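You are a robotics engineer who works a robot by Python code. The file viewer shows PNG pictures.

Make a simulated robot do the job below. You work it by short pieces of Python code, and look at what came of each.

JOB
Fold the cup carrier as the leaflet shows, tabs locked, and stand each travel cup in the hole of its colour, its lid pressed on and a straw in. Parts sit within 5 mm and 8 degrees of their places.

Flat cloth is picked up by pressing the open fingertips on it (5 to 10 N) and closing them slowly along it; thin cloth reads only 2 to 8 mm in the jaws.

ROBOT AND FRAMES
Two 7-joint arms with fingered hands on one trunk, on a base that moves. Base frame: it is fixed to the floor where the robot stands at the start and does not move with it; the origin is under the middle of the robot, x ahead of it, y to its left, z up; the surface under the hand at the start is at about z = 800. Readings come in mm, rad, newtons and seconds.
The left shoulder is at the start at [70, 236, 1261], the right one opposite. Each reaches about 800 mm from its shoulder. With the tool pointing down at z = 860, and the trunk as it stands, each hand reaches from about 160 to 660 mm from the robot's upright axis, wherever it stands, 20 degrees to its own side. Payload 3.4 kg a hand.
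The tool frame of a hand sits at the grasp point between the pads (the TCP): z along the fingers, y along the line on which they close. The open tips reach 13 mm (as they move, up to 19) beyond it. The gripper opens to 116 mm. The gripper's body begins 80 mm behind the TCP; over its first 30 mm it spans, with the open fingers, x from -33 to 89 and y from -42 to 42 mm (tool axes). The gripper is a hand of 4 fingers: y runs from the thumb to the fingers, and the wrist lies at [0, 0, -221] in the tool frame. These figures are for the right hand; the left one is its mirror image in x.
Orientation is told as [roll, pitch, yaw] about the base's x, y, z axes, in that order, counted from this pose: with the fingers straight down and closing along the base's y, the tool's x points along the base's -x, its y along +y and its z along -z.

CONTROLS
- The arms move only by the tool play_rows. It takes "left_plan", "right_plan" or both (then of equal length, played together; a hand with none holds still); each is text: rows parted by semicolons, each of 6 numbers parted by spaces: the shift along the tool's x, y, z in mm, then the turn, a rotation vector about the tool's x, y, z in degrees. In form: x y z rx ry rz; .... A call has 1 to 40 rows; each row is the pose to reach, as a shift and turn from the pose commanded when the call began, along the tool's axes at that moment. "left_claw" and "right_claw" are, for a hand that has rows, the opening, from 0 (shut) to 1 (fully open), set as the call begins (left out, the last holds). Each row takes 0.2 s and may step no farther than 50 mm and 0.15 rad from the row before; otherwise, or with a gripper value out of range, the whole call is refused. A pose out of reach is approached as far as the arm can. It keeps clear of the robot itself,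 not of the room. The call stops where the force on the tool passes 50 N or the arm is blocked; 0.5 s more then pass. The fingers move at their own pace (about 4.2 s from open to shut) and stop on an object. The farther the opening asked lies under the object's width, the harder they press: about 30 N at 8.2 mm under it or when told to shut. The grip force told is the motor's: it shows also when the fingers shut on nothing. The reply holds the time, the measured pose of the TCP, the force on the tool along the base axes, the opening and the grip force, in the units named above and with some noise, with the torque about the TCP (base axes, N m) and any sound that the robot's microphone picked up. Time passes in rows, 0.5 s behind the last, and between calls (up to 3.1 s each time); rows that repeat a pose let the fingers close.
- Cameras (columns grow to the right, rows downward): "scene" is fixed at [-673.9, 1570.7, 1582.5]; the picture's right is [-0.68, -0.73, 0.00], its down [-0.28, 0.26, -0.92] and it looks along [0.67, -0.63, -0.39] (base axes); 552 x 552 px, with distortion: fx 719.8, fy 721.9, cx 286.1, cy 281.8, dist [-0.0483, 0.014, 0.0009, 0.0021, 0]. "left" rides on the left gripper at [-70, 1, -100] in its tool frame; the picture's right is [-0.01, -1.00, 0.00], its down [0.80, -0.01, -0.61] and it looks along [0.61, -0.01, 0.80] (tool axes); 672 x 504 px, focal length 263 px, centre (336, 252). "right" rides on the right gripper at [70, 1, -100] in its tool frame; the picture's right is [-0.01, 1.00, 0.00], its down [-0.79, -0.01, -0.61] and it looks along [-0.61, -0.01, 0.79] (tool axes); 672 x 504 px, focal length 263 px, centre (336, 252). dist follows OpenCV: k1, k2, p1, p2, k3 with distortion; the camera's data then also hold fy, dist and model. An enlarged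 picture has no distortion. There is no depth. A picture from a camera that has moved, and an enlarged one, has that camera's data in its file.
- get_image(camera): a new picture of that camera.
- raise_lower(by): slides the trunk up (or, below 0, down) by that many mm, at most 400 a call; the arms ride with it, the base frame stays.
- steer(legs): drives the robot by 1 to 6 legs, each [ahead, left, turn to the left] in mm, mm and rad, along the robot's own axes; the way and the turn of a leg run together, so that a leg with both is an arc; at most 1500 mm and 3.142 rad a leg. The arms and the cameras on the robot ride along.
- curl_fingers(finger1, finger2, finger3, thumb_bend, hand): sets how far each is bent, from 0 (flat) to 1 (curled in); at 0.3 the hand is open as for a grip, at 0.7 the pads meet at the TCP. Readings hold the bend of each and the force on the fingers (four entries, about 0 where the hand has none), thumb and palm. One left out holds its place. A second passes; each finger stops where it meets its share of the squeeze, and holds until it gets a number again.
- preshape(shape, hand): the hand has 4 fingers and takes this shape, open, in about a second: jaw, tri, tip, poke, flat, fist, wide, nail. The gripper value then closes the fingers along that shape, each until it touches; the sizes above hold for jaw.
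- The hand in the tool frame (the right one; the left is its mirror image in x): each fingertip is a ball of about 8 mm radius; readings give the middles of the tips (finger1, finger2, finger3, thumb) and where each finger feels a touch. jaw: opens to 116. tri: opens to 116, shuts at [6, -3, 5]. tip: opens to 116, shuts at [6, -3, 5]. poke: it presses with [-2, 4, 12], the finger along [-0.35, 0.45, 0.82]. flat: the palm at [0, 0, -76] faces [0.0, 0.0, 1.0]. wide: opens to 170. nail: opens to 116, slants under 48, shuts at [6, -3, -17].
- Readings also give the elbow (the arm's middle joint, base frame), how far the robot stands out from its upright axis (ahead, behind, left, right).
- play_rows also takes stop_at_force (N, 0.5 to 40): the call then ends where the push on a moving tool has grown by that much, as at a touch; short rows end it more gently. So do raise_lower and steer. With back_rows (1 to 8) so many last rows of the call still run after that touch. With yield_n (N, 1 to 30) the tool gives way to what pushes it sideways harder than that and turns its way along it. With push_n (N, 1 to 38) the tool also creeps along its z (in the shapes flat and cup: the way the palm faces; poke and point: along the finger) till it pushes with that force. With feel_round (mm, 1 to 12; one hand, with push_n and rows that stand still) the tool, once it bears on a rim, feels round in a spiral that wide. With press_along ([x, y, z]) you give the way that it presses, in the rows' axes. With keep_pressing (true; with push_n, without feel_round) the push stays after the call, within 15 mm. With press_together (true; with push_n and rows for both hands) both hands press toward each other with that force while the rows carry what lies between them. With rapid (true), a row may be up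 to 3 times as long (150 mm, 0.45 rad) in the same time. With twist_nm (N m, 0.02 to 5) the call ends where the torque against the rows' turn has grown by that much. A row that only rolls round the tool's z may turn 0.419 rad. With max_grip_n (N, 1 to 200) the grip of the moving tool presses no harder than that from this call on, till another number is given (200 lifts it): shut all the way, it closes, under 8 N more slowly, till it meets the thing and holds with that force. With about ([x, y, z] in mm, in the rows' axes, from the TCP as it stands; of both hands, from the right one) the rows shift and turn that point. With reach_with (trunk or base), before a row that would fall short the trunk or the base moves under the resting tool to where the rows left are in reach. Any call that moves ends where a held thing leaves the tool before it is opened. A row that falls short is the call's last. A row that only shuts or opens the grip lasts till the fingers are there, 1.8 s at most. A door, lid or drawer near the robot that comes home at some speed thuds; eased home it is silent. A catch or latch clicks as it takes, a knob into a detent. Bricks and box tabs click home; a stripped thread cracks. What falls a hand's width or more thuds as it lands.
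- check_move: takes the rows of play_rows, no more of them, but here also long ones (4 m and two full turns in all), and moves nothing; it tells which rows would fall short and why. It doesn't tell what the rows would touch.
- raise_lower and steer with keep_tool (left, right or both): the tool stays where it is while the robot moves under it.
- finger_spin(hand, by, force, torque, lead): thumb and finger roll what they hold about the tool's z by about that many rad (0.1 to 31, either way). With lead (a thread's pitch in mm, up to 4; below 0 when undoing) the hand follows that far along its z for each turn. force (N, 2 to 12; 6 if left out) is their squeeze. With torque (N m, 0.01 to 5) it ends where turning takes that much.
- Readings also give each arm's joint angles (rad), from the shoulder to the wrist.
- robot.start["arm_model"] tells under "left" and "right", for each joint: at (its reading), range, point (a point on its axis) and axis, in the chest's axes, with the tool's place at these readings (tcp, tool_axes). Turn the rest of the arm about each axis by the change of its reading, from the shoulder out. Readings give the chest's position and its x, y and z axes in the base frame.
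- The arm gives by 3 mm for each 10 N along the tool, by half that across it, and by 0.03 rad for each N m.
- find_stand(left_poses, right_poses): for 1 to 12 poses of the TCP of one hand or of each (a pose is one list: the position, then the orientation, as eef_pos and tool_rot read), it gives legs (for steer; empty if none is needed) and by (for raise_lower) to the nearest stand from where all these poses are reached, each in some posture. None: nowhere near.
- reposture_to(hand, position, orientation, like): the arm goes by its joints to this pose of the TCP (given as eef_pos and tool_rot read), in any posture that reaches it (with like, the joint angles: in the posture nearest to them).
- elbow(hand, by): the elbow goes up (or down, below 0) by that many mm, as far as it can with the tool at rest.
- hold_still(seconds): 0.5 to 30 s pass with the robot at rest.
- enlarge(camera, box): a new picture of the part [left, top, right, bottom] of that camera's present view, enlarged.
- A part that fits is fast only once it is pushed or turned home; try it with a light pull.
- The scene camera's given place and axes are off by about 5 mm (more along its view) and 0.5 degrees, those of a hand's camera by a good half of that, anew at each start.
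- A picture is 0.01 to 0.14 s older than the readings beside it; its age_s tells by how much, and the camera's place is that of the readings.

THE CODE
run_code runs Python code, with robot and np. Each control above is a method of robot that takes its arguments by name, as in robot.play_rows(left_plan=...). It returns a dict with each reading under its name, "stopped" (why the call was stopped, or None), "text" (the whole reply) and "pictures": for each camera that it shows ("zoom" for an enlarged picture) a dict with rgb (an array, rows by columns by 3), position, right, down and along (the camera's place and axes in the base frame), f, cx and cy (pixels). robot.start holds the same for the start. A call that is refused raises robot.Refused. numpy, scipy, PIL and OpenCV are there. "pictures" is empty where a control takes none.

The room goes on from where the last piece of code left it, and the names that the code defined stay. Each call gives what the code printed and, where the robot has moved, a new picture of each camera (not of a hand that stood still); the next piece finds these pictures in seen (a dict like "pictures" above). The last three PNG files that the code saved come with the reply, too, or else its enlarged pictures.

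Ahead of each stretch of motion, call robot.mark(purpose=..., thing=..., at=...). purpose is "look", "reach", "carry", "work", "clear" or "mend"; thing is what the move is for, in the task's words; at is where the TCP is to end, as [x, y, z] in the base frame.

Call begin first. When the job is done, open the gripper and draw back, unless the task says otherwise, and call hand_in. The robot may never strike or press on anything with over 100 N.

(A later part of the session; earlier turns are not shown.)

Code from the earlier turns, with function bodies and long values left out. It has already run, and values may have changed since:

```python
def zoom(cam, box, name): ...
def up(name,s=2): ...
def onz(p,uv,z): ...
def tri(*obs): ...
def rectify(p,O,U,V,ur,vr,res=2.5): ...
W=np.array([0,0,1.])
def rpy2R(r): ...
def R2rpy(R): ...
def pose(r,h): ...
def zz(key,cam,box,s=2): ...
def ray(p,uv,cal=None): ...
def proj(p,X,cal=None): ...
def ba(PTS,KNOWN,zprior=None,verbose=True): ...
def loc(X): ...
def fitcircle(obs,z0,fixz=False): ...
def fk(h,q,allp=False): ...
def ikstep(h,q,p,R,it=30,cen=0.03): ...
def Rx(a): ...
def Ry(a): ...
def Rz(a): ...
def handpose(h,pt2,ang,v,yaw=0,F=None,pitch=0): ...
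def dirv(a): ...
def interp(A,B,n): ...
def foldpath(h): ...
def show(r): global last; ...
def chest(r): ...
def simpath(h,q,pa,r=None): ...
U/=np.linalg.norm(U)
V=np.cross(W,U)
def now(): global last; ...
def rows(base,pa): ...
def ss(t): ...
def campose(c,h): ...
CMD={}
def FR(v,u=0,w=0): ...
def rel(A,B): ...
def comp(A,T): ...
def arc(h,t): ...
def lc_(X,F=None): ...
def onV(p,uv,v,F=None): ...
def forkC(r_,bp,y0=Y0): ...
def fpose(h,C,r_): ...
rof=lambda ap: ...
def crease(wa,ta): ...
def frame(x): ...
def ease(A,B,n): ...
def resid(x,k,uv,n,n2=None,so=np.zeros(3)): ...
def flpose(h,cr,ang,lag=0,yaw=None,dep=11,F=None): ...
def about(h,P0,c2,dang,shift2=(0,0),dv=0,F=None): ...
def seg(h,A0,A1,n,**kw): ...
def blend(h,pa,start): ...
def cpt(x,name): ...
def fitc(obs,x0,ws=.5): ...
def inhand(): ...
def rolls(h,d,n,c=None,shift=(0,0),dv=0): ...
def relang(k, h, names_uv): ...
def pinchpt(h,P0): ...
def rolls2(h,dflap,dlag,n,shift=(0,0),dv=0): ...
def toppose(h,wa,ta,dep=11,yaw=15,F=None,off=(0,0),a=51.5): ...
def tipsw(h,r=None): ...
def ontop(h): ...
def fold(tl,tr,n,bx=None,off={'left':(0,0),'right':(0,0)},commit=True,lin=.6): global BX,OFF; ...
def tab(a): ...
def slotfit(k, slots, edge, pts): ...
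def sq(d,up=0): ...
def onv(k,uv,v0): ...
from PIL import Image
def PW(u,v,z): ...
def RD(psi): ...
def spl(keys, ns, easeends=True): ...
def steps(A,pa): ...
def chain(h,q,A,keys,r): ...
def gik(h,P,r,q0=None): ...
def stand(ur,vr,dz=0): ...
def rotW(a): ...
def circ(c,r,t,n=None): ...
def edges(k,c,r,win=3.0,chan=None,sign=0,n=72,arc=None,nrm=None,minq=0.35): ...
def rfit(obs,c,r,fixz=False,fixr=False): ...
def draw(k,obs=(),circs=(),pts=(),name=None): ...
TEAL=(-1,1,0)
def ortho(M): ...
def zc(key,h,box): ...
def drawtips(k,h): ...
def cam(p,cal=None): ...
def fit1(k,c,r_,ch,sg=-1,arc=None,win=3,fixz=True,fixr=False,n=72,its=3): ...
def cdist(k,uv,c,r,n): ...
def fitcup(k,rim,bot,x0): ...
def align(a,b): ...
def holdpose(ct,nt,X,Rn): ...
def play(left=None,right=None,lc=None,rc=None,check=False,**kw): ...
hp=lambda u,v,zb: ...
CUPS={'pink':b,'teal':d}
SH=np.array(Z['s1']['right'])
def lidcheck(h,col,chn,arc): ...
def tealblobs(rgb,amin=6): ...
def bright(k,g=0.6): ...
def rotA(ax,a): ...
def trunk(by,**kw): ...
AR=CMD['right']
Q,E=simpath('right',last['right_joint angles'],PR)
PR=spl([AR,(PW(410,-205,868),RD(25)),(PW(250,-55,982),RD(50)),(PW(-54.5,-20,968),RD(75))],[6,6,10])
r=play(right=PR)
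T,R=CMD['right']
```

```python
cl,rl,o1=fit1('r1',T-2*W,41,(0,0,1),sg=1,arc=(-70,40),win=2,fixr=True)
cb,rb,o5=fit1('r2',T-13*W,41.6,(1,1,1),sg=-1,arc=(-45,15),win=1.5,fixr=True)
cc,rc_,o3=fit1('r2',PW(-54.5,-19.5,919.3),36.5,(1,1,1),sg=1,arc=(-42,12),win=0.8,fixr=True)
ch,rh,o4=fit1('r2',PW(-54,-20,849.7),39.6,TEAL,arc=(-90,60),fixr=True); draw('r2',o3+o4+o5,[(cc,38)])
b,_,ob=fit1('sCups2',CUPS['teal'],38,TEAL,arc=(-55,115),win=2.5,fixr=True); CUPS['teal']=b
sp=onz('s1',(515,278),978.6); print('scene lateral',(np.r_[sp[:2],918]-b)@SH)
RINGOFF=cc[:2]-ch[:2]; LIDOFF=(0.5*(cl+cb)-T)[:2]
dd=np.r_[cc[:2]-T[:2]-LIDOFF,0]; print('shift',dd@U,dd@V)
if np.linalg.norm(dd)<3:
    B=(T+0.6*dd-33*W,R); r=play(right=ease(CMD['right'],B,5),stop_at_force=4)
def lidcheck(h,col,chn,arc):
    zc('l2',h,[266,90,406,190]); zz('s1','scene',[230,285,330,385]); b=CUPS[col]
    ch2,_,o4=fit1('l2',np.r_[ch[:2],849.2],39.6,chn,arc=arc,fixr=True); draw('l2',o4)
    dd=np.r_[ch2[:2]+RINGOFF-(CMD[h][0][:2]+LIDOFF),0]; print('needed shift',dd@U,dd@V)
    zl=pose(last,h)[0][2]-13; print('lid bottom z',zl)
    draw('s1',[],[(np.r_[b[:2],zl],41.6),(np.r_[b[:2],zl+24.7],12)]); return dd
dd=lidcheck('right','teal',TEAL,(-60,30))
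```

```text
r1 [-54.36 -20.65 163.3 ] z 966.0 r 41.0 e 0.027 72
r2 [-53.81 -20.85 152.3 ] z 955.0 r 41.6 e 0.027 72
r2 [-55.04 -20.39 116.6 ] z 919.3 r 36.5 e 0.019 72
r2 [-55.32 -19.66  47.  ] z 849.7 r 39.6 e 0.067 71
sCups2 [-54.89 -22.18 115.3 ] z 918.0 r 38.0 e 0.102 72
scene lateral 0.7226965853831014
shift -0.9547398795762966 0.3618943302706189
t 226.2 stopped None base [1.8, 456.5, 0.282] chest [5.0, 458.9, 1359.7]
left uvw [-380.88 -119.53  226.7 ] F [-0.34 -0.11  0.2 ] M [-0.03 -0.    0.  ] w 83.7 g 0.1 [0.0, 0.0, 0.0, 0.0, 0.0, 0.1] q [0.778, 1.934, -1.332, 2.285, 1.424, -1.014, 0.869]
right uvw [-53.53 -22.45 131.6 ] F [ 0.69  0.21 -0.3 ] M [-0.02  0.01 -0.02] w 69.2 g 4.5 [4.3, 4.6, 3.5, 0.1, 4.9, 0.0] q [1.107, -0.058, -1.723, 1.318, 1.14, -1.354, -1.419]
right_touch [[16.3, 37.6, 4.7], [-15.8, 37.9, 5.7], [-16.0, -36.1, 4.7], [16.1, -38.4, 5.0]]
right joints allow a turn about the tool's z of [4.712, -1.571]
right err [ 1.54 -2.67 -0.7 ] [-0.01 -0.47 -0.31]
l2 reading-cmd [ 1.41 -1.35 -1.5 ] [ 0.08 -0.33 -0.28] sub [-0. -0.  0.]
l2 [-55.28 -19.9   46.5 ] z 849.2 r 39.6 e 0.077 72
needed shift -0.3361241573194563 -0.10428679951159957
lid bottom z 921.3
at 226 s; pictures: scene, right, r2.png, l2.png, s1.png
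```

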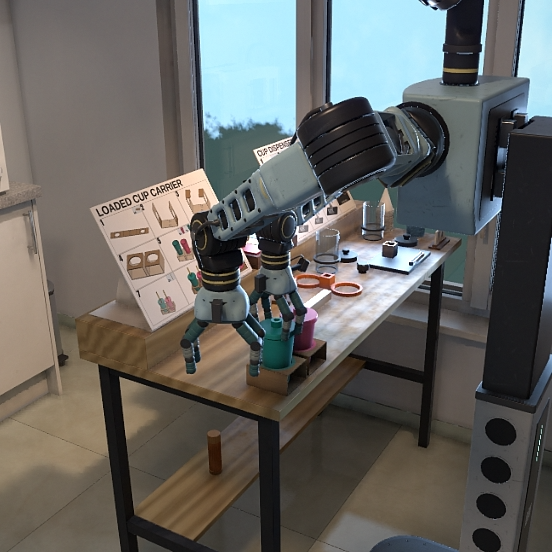

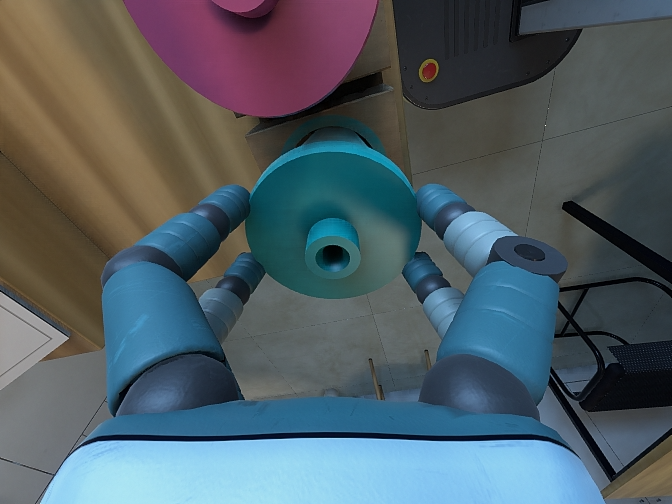

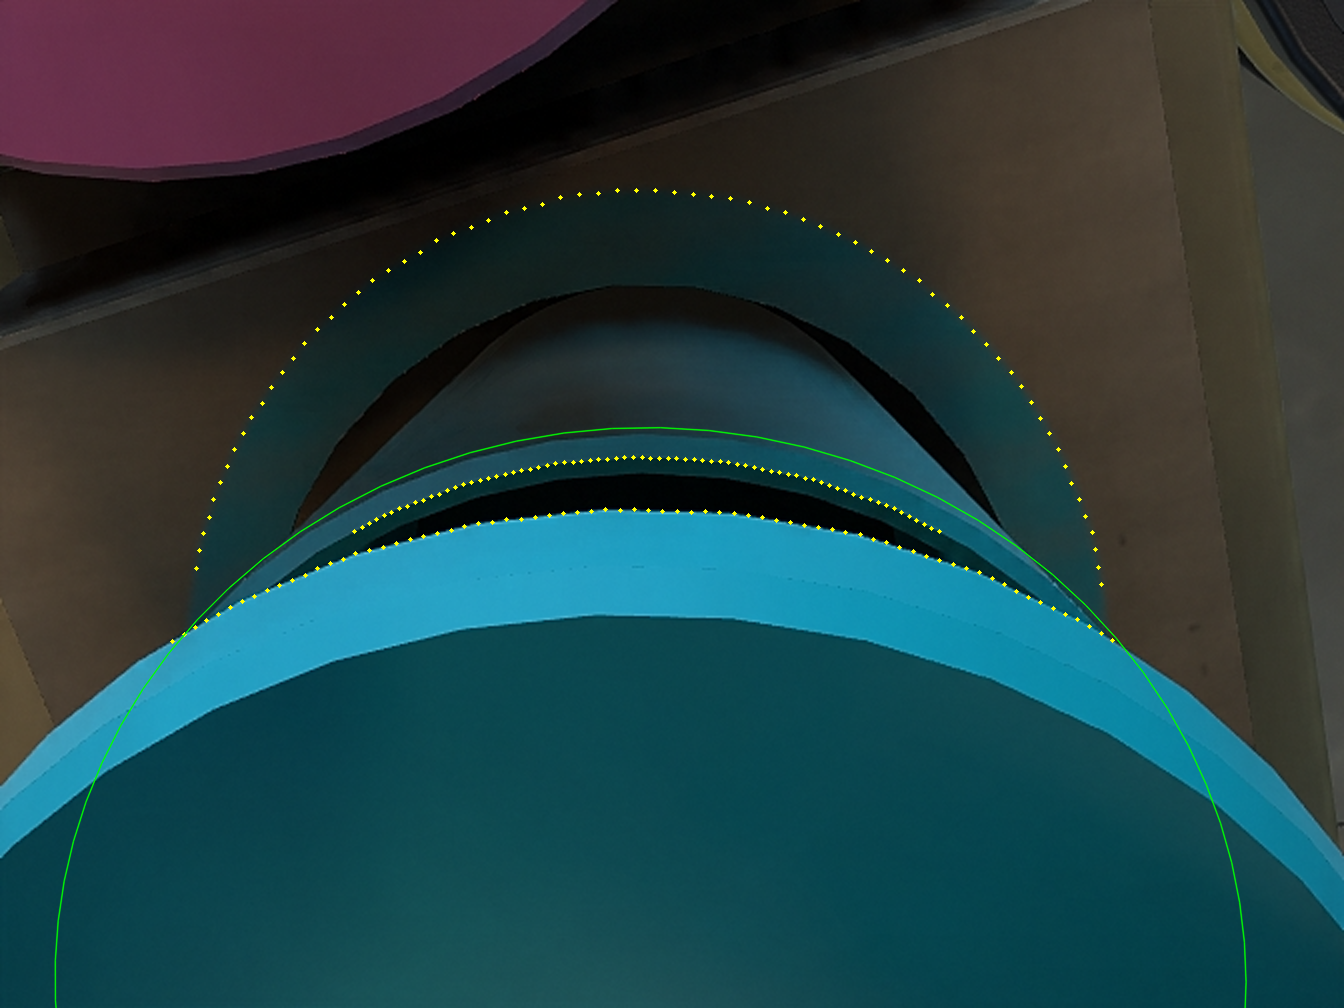

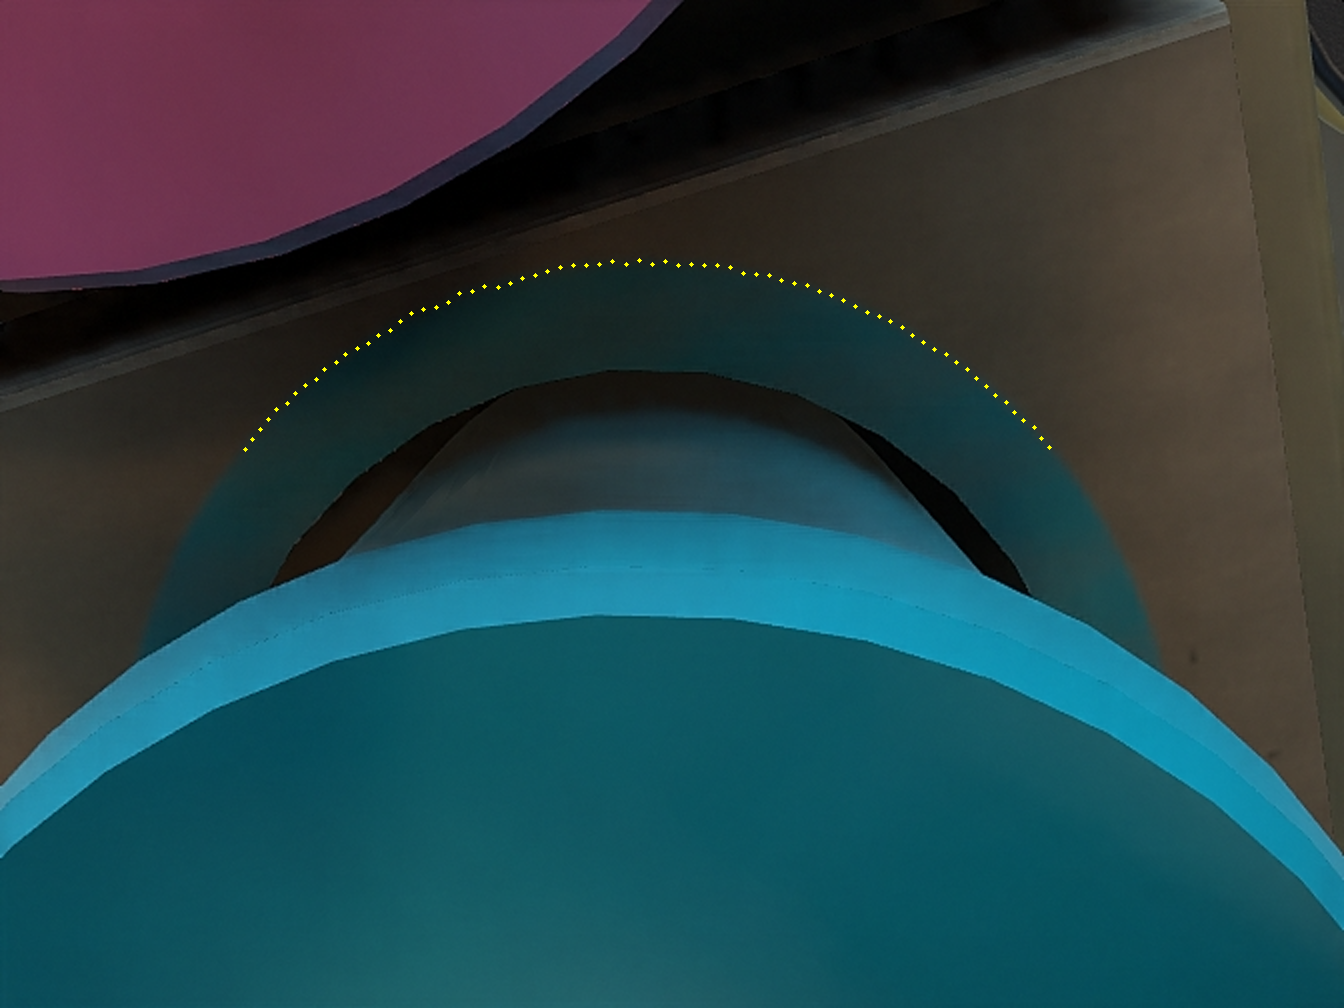

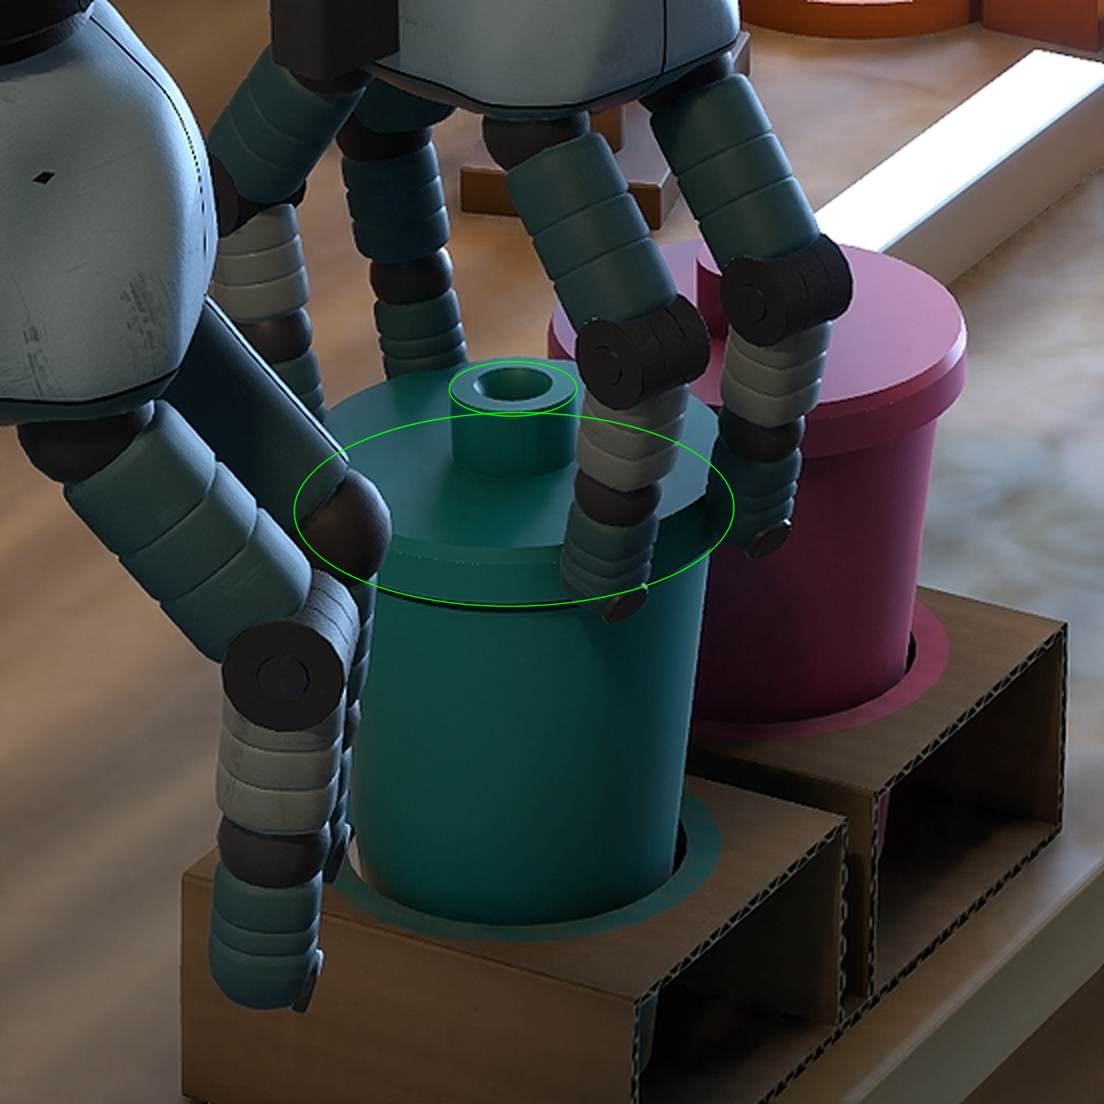

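```python
A=CMD['right']; B=(A[0]+dd-1.5*W,A[1]); Cc=(B[0]-12.5*W,A[1])
robot.mark(purpose='work',thing='teal lid',at=[float(x) for x in PW(-54.5,-22,923)])
r=play(right=[B]+interp(B,Cc,7),stop_at_force=4)
zt=pose(r,'right')[0][2]; print('z',zt); A0=CMD['right']
if r['stopped'] and 'force' in r['stopped'] and 922<zt<926.5:
    r=play(right=[A0],rc=64.5)
    if r['stopped'] is None and r['right_finger_force']>9:
        r=play(right=[A0]*7,push_n=25)
print(r['right_fingertips'])
lidcheck('right','teal',TEAL,(-55,25));
```

```text
t 228.5 stopped stopped in row 8 (right hand): the force on the tool changed by as much as was asked; the commanded pose now lies on the row's line, as far along as the tool got base [1.8, 456.5, 0.282] chest [5.0, 458.9, 1359.6]
left uvw [-381.04 -119.38  226.5 ] F [ 0.38 -0.11 -0.2 ] M [0.02 0.01 0.  ] w 83.7 g 0.0 [0.0, 0.0, 0.1, 0.1, 0.1, 0.0] q [0.778, 1.934, -1.33, 2.283, 1.424, -1.014, 0.869]
right uvw [-54.97 -22.03 120.8 ] F [-0.08  0.44  0.2 ] M [ 0.02 -0.01  0.  ] w 69.2 g 4.9 [4.4, 4.5, 3.4, 0.0, 5.1, 0.1] q [1.087, -0.07, -1.733, 1.29, 1.127, -1.337, -1.426]
right_touch [[15.9, 38.8, 4.4], [-15.8, 37.9, 5.4], [-15.7, -36.6, 5.3], [16.0, -38.8, 4.5]]
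right joints allow a turn about the tool's z of [4.538, -1.571]
stopped in row 8 (right hand) the force on the tool changed by as much as was asked; the commanded pose now lies on the row's line, as far along as the tool got
right err [ 0.44 -2.14  2.5 ] [ 0.02 -0.36 -0.14]
z 923.5
t 229.4 stopped None base [1.8, 456.5, 0.282] chest [5.0, 458.8, 1359.7]
left uvw [-380.88 -119.53  226.7 ] F [ 0.14  0.48 -0.8 ] M [ 0.01 -0.   -0.04] w 83.7 g 0.1 [0.1, 0.1, 0.1, 0.1, 0.0, 0.0] q [0.778, 1.934, -1.332, 2.283, 1.424, -1.014, 0.869]
right uvw [-54.67 -22.43 120.8 ] F [0.52 0.68 1.3 ] M [ 0.04  0.04 -0.02] w 67.9 g 11.6 [12.9, 13.0, 12.2, 0.0, 14.0, 0.1] q [1.087, -0.068, -1.733, 1.293, 1.126, -1.337, -1.424]
left_mean force [0.1, 0.15, -0.11]
right_mean force [0.34, -0.06, 0.96]
right_touch [[17.1, 37.3, 4.4], [-16.2, 37.8, 5.6], [-16.5, -36.3, 5.3], [16.7, -37.1, 4.7]]
right joints allow a turn about the tool's z of [4.538, -1.571]
right err [ 0.74 -2.54  0.  ] [ 0.08 -0.38 -0.14]
t 231.0 stopped None base [1.8, 456.5, 0.282] chest [3.2, 457.3, 1359.7]
left uvw [-381.23 -120.37  225.8 ] F [-0.37  0.53  0.  ] M [-0.04 -0.02 -0.03] w 83.7 g 0.0 [0.1, 0.0, 0.1, 0.0, 0.1, 0.0] q [0.778, 1.93, -1.33, 2.279, 1.424, -1.014, 0.867]
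right uvw [-55.45 -22.93 119.5 ] F [ 1.98  1.39 23.8 ] M [ 0.06 -0.03  0.01] w 67.9 g 11.1 [10.7, 10.5, 10.4, 0.0, 11.5, 0.1] q [1.079, -0.077, -1.735, 1.271, 1.121, -1.326, -1.435]
left_mean force [0.11, 0.14, 0.14]
right_mean force [1.1, -0.67, 16.7]
right_touch [[17.5, 38.2, 3.4], [-16.1, 38.8, 4.9], [-17.3, -37.3, 4.0], [16.3, -38.6, 3.9]]
right joints allow a turn about the tool's z of [4.538, -1.571]
heard snap
right err [-0.04 -3.04 -1.3 ] [ 0.36 -0.22 -0.26]
[[18.8, 42.5, 5.4], [-19.1, 42.2, 4.9], [-19.3, -42.7, 3.6], [18.8, -42.4, 4.0]]
l2 reading-cmd [-0.4  -3.21 -2.6 ] [ 0.3  -0.31 -0.25] sub [-0.  0.  0.]
l2 [-54.18 -19.07  46.5 ] z 849.2 r 39.6 e 0.048 72
needed shift 1.094010309037056 0.8318752690772141
lid bottom z 909.2
at 231 s; pictures: scene, right, l2.png, s1.png
```

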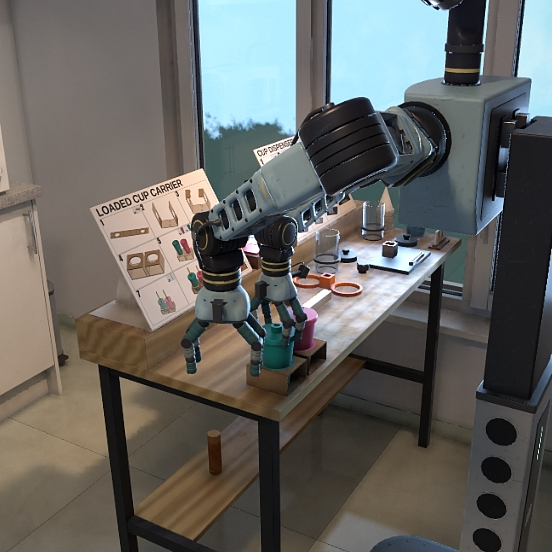

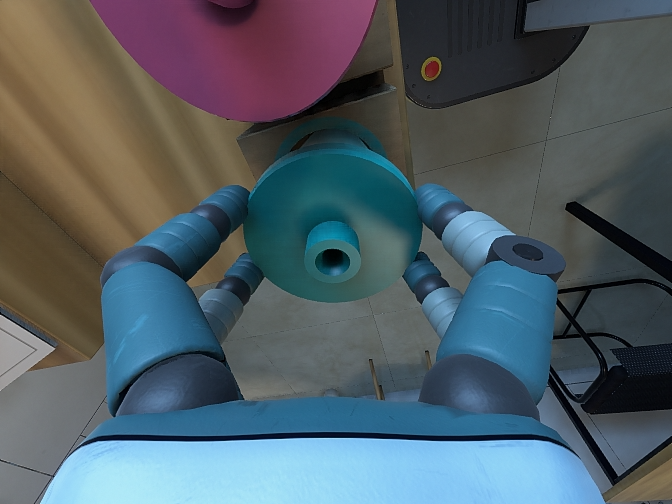

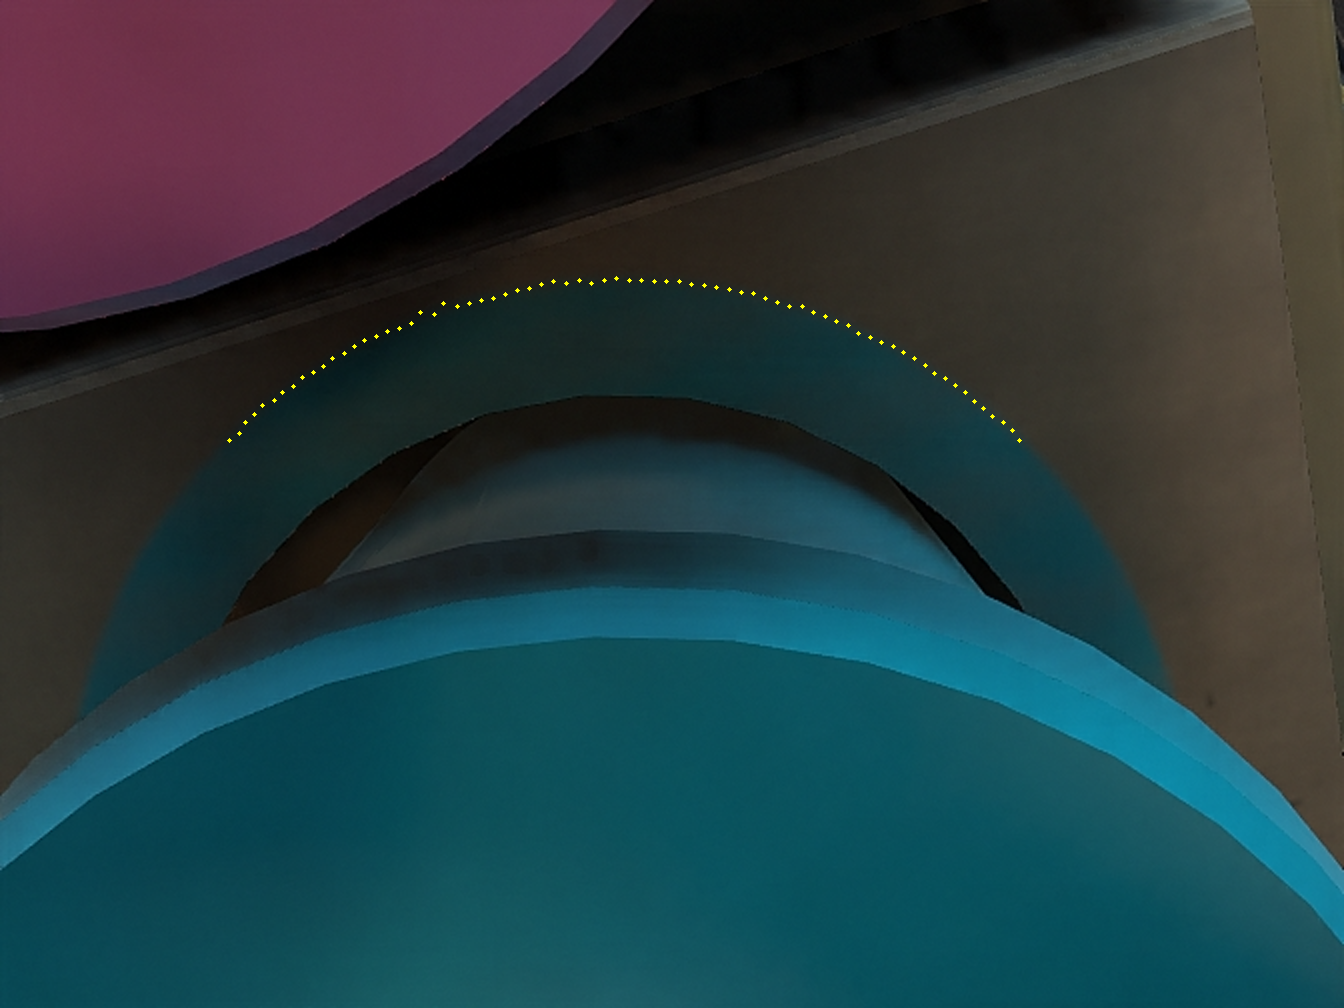

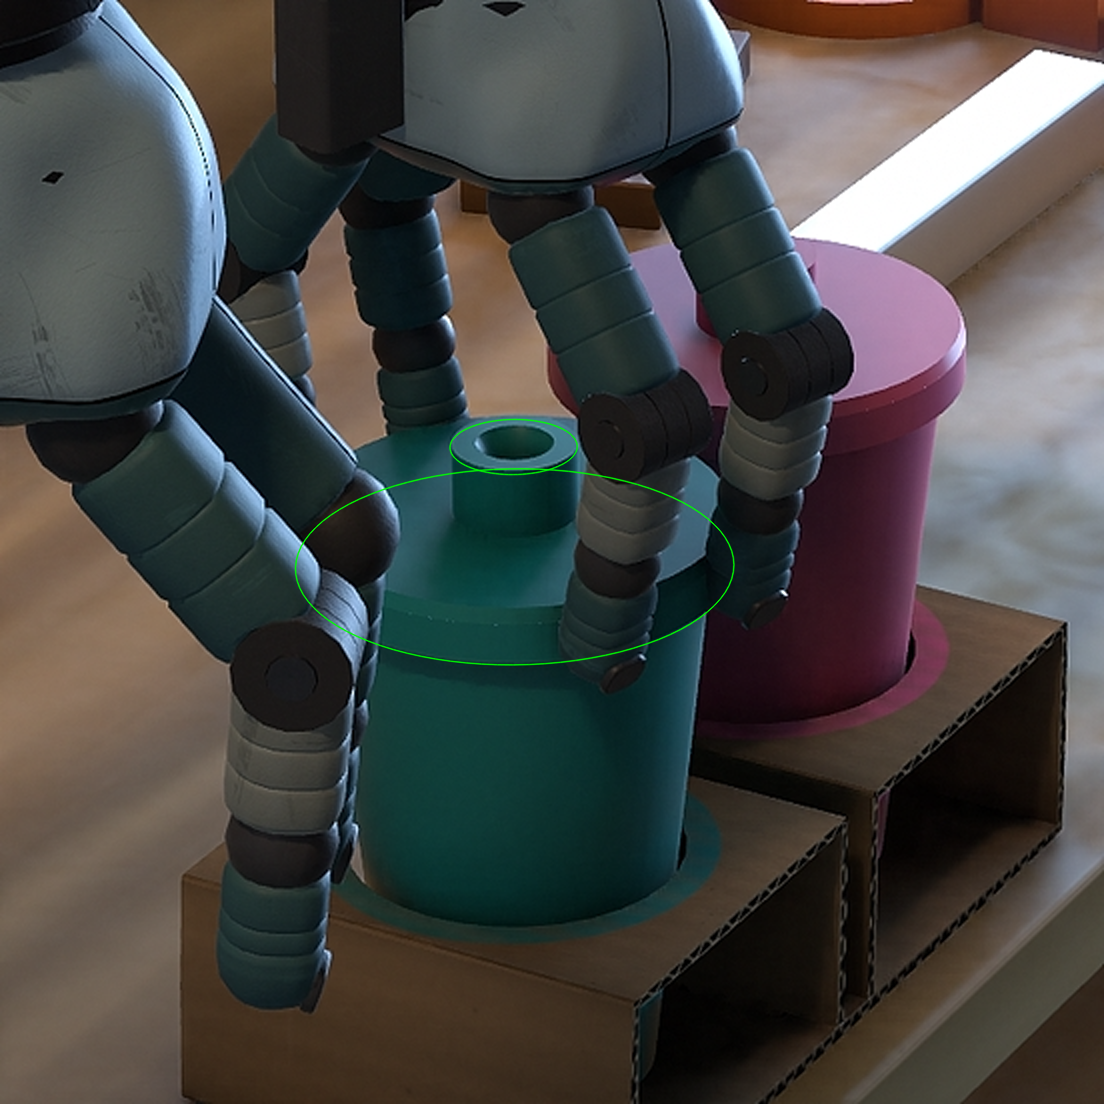

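```python
zz('sA2','scene',[265,345,325,400])
CMD['right']=(np.r_[CMD['right'][0][:2],913.4],CMD['right'][1])
A=CMD['right']; B=(A[0]+15*W+0.3*V,A[1])
r=play(right=ease(A,B,4))
zz('sA3','scene',[265,345,325,400]); zc('l2','right',[266,90,406,190])
a=[np.clip(np.array(Image.open(k+'.png'))[300:1000,350:800].astype(float)*2.5,0,255).astype(np.uint8) for k in ('sA2','sA3')]
Image.fromarray(np.hstack(a)).save('cmp.png')
```

```text
t 232.5 stopped None base [1.8, 456.5, 0.282] chest [5.6, 459.5, 1359.6]
left uvw [-381.82 -118.83  225.7 ] F [ 0.59 -0.49 -1.  ] M [0.   0.01 0.05] w 83.7 g 0.1 [0.0, 0.0, 0.0, 0.1, 0.0, 0.0] q [0.778, 1.936, -1.33, 2.285, 1.424, -1.014, 0.869]
right uvw [-53.97 -22.53 124.8 ] F [-0.05 -0.51 -1.  ] M [-0.01 -0.03  0.01] w 67.8 g 12.7 [12.2, 11.7, 10.5, 0.0, 11.7, 0.0] q [1.087, -0.065, -1.726, 1.297, 1.126, -1.344, -1.424]
right_touch [[17.3, 37.8, 5.3], [-16.8, 38.3, 4.7], [-16.6, -37.4, 4.0], [17.1, -37.0, 4.5]]
right joints allow a turn about the tool's z of [4.538, -1.571]
right err [ 1.44 -2.94 -0.9 ] [-0.06 -0.46 -0.14]
l2 reading-cmd [ 0.63 -3.19 -1.4 ] [-0.08 -0.49 -0.28] sub [ 0.  0. -0.]
at 232 s; pictures: scene, right, sA3.png, l2.png, cmp.png
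```

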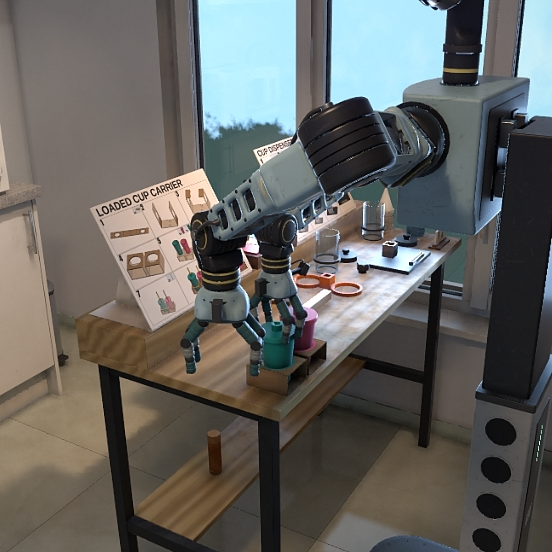

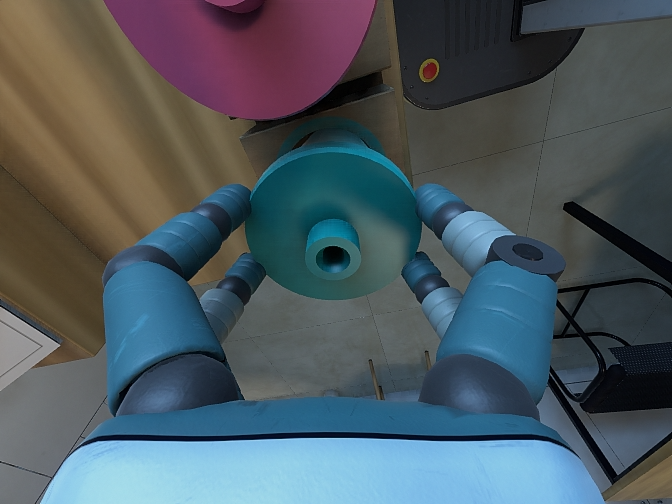

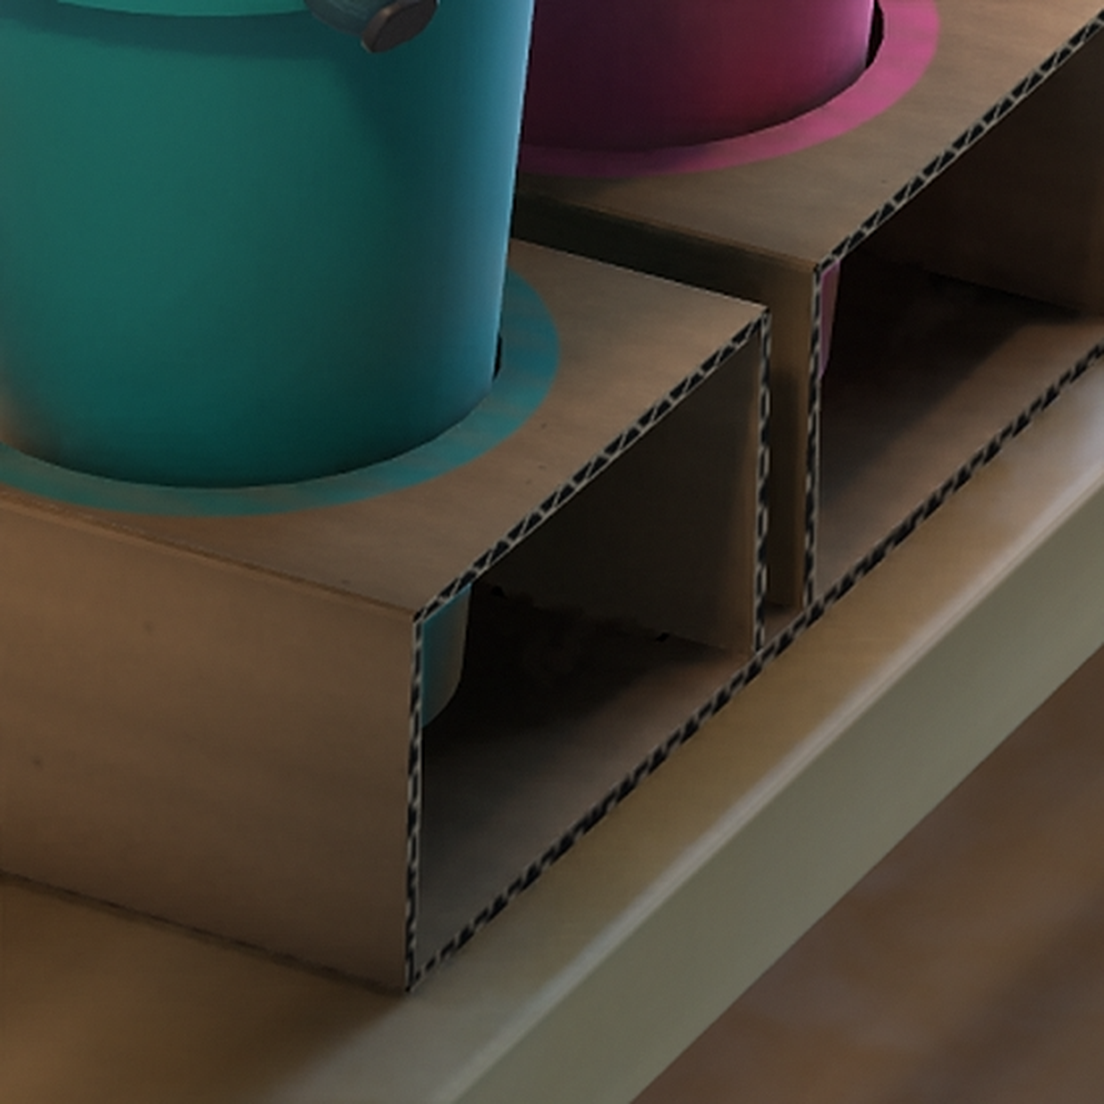

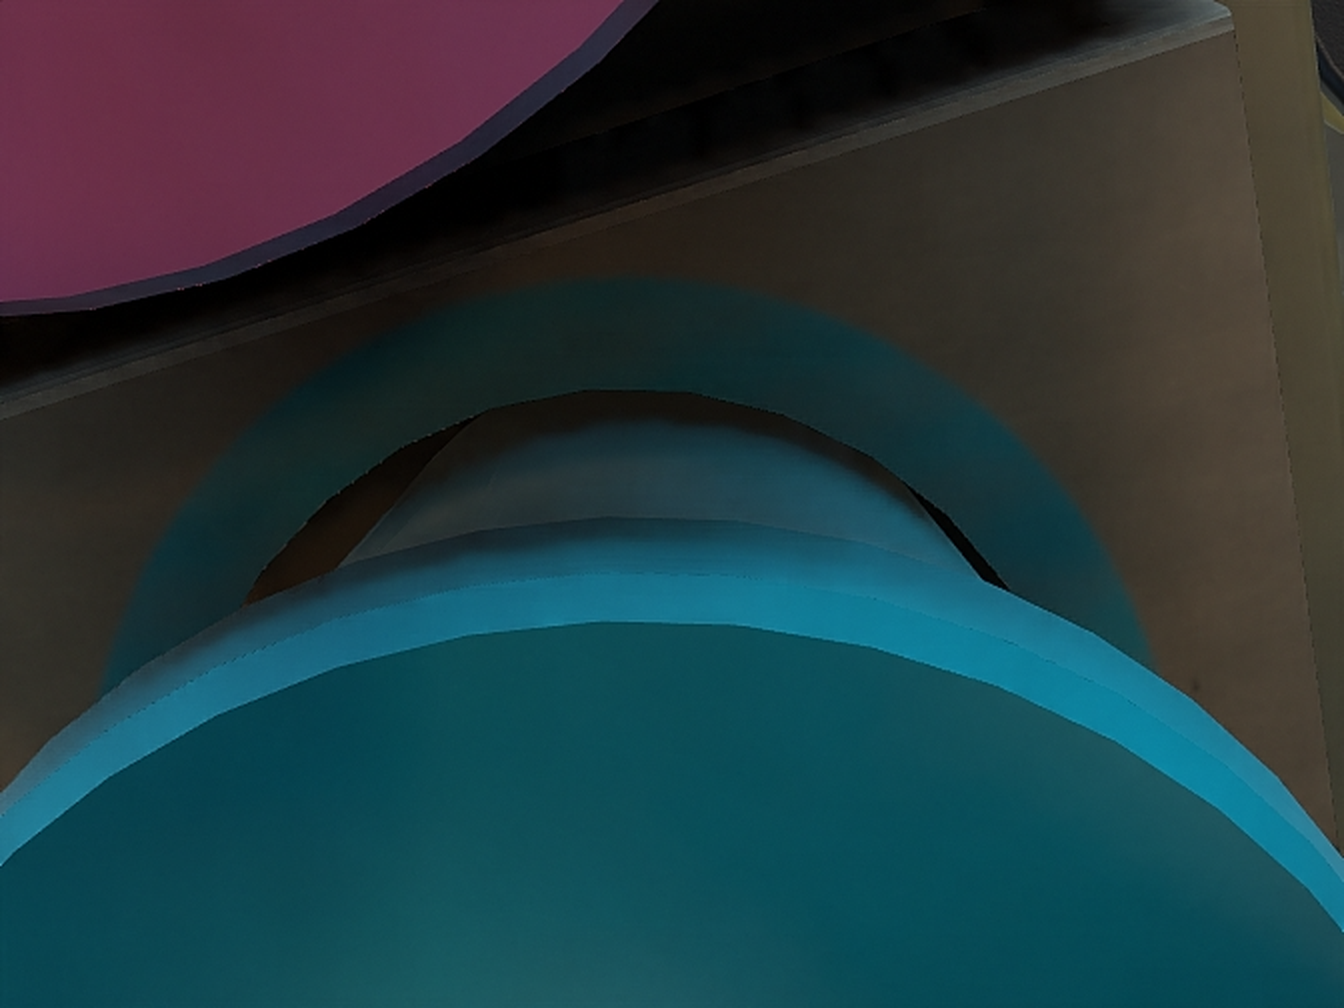

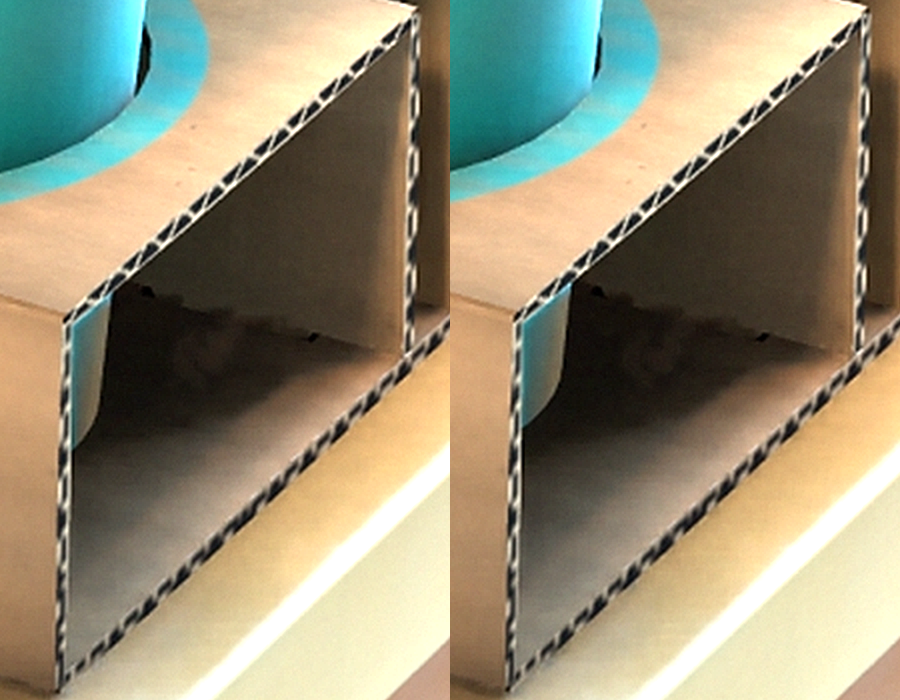

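```python
A=CMD['right']; B=(A[0]-1.0*U+1.5*V-0.7*W,A[1]); Cc=(B[0]-6*W,A[1])
r=play(right=[B]+interp(B,Cc,3),stop_at_force=3)
robot.mark(purpose='clear',thing='teal lid',at=[float(x) for x in CMD['right'][0]+45*W])
r=play(right=[CMD['right']],rc=86)
zz('s1','scene',[240,290,340,400]); zc('l2','right',[200,60,472,310])
s1,e=tri(('sStraw',(460,765)),('rStraw',(692,512))); print('straw1 at tube top',loc(s1),s1,e)
def online(k,uv,X):
    o,d=ray(k,uv); t=((X-o)[:2]@d[:2])/(d[:2]@d[:2]); return o+t*d
print('top',loc(online('sStraw',(456,129),s1)))
s2=onz('sStraw',(521,672),s1[2]); print('straw2',loc(s2),loc(online('sStraw',(517,50),s2)))
draw('rStraw2',[],[(s1,11),(s2,11),(s1+60*W,4),(s2+40*W,4)])
```

```text
t 234.1 stopped stopped in row 4 (right hand): the force on the tool changed by as much as was asked; the commanded pose now lies on the row's line, as far along as the tool got base [1.8, 456.5, 0.282] chest [5.8, 459.6, 1359.6]
left uvw [-381.86 -118.61  225.4 ] F [-0.26  0.18  0.1 ] M [-0.01 -0.01 -0.01] w 83.7 g 0.0 [0.1, 0.0, 0.0, 0.1, 0.0, 0.0] q [0.778, 1.934, -1.33, 2.283, 1.424, -1.014, 0.869]
right uvw [-55.78 -20.54 119.9 ] F [ 0.32  0.01 -0.2 ] M [ 0.01 -0.03  0.  ] w 67.5 g 11.8 [11.8, 11.6, 10.0, 0.0, 12.0, 0.0] q [1.082, -0.079, -1.726, 1.271, 1.124, -1.339, -1.436]
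right_touch [[16.9, 38.3, 5.1], [-15.6, 37.6, 5.3], [-17.1, -37.5, 3.8], [16.9, -37.6, 4.4]]
right joints allow a turn about the tool's z of [4.538, -1.571]
stopped in row 4 (right hand) the force on the tool changed by as much as was asked; the commanded pose now lies on the row's line, as far along as the tool got
right err [ 0.63 -2.45  0.9 ] [-0.06 -0.46 -0.14]
t 235.3 stopped None base [1.8, 456.5, 0.282] chest [5.6, 459.5, 1359.7]
left uvw [-381.85 -118.93  225.5 ] F [-0.25  0.91 -0.1 ] M [-0.01 -0.02 -0.01] w 83.7 g 0.1 [0.1, 0.0, 0.0, 0.0, 0.1, 0.1] q [0.778, 1.934, -1.33, 2.285, 1.424, -1.014, 0.869]
right uvw [-56.57 -21.45 119.6 ] F [-0.41 -1.03  0.3 ] M [-0.   -0.01 -0.01] w 85.6 g 0.1 [0.0, 0.1, 0.1, 0.0, 0.0, 0.0] q [1.08, -0.075, -1.728, 1.272, 1.122, -1.337, -1.436]
left_mean force [0.2, -0.13, 0.09]
right_mean force [-0.31, -0.28, 0.22]
right joints allow a turn about the tool's z of [4.538, -1.571]
right err [-0.16 -3.36 -0.3 ] [-0.02 -0.29 -0.26]
l2 reading-cmd [ 0.37 -1.92 -1.3 ] [-0.03 -0.4  -0.22] sub [ 0.  0. -0.]
straw1 at tube top [320.42 184.07  52.72] [635.89 353.56 855.42] [0.77 0.77]
top [320.8  183.43 198.06]
straw2 [374.99 199.29  52.72] [374.78 199.65 198.1 ]
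at 235 s; pictures: scene, right, s1.png, l2.png, rStraw2.png
```

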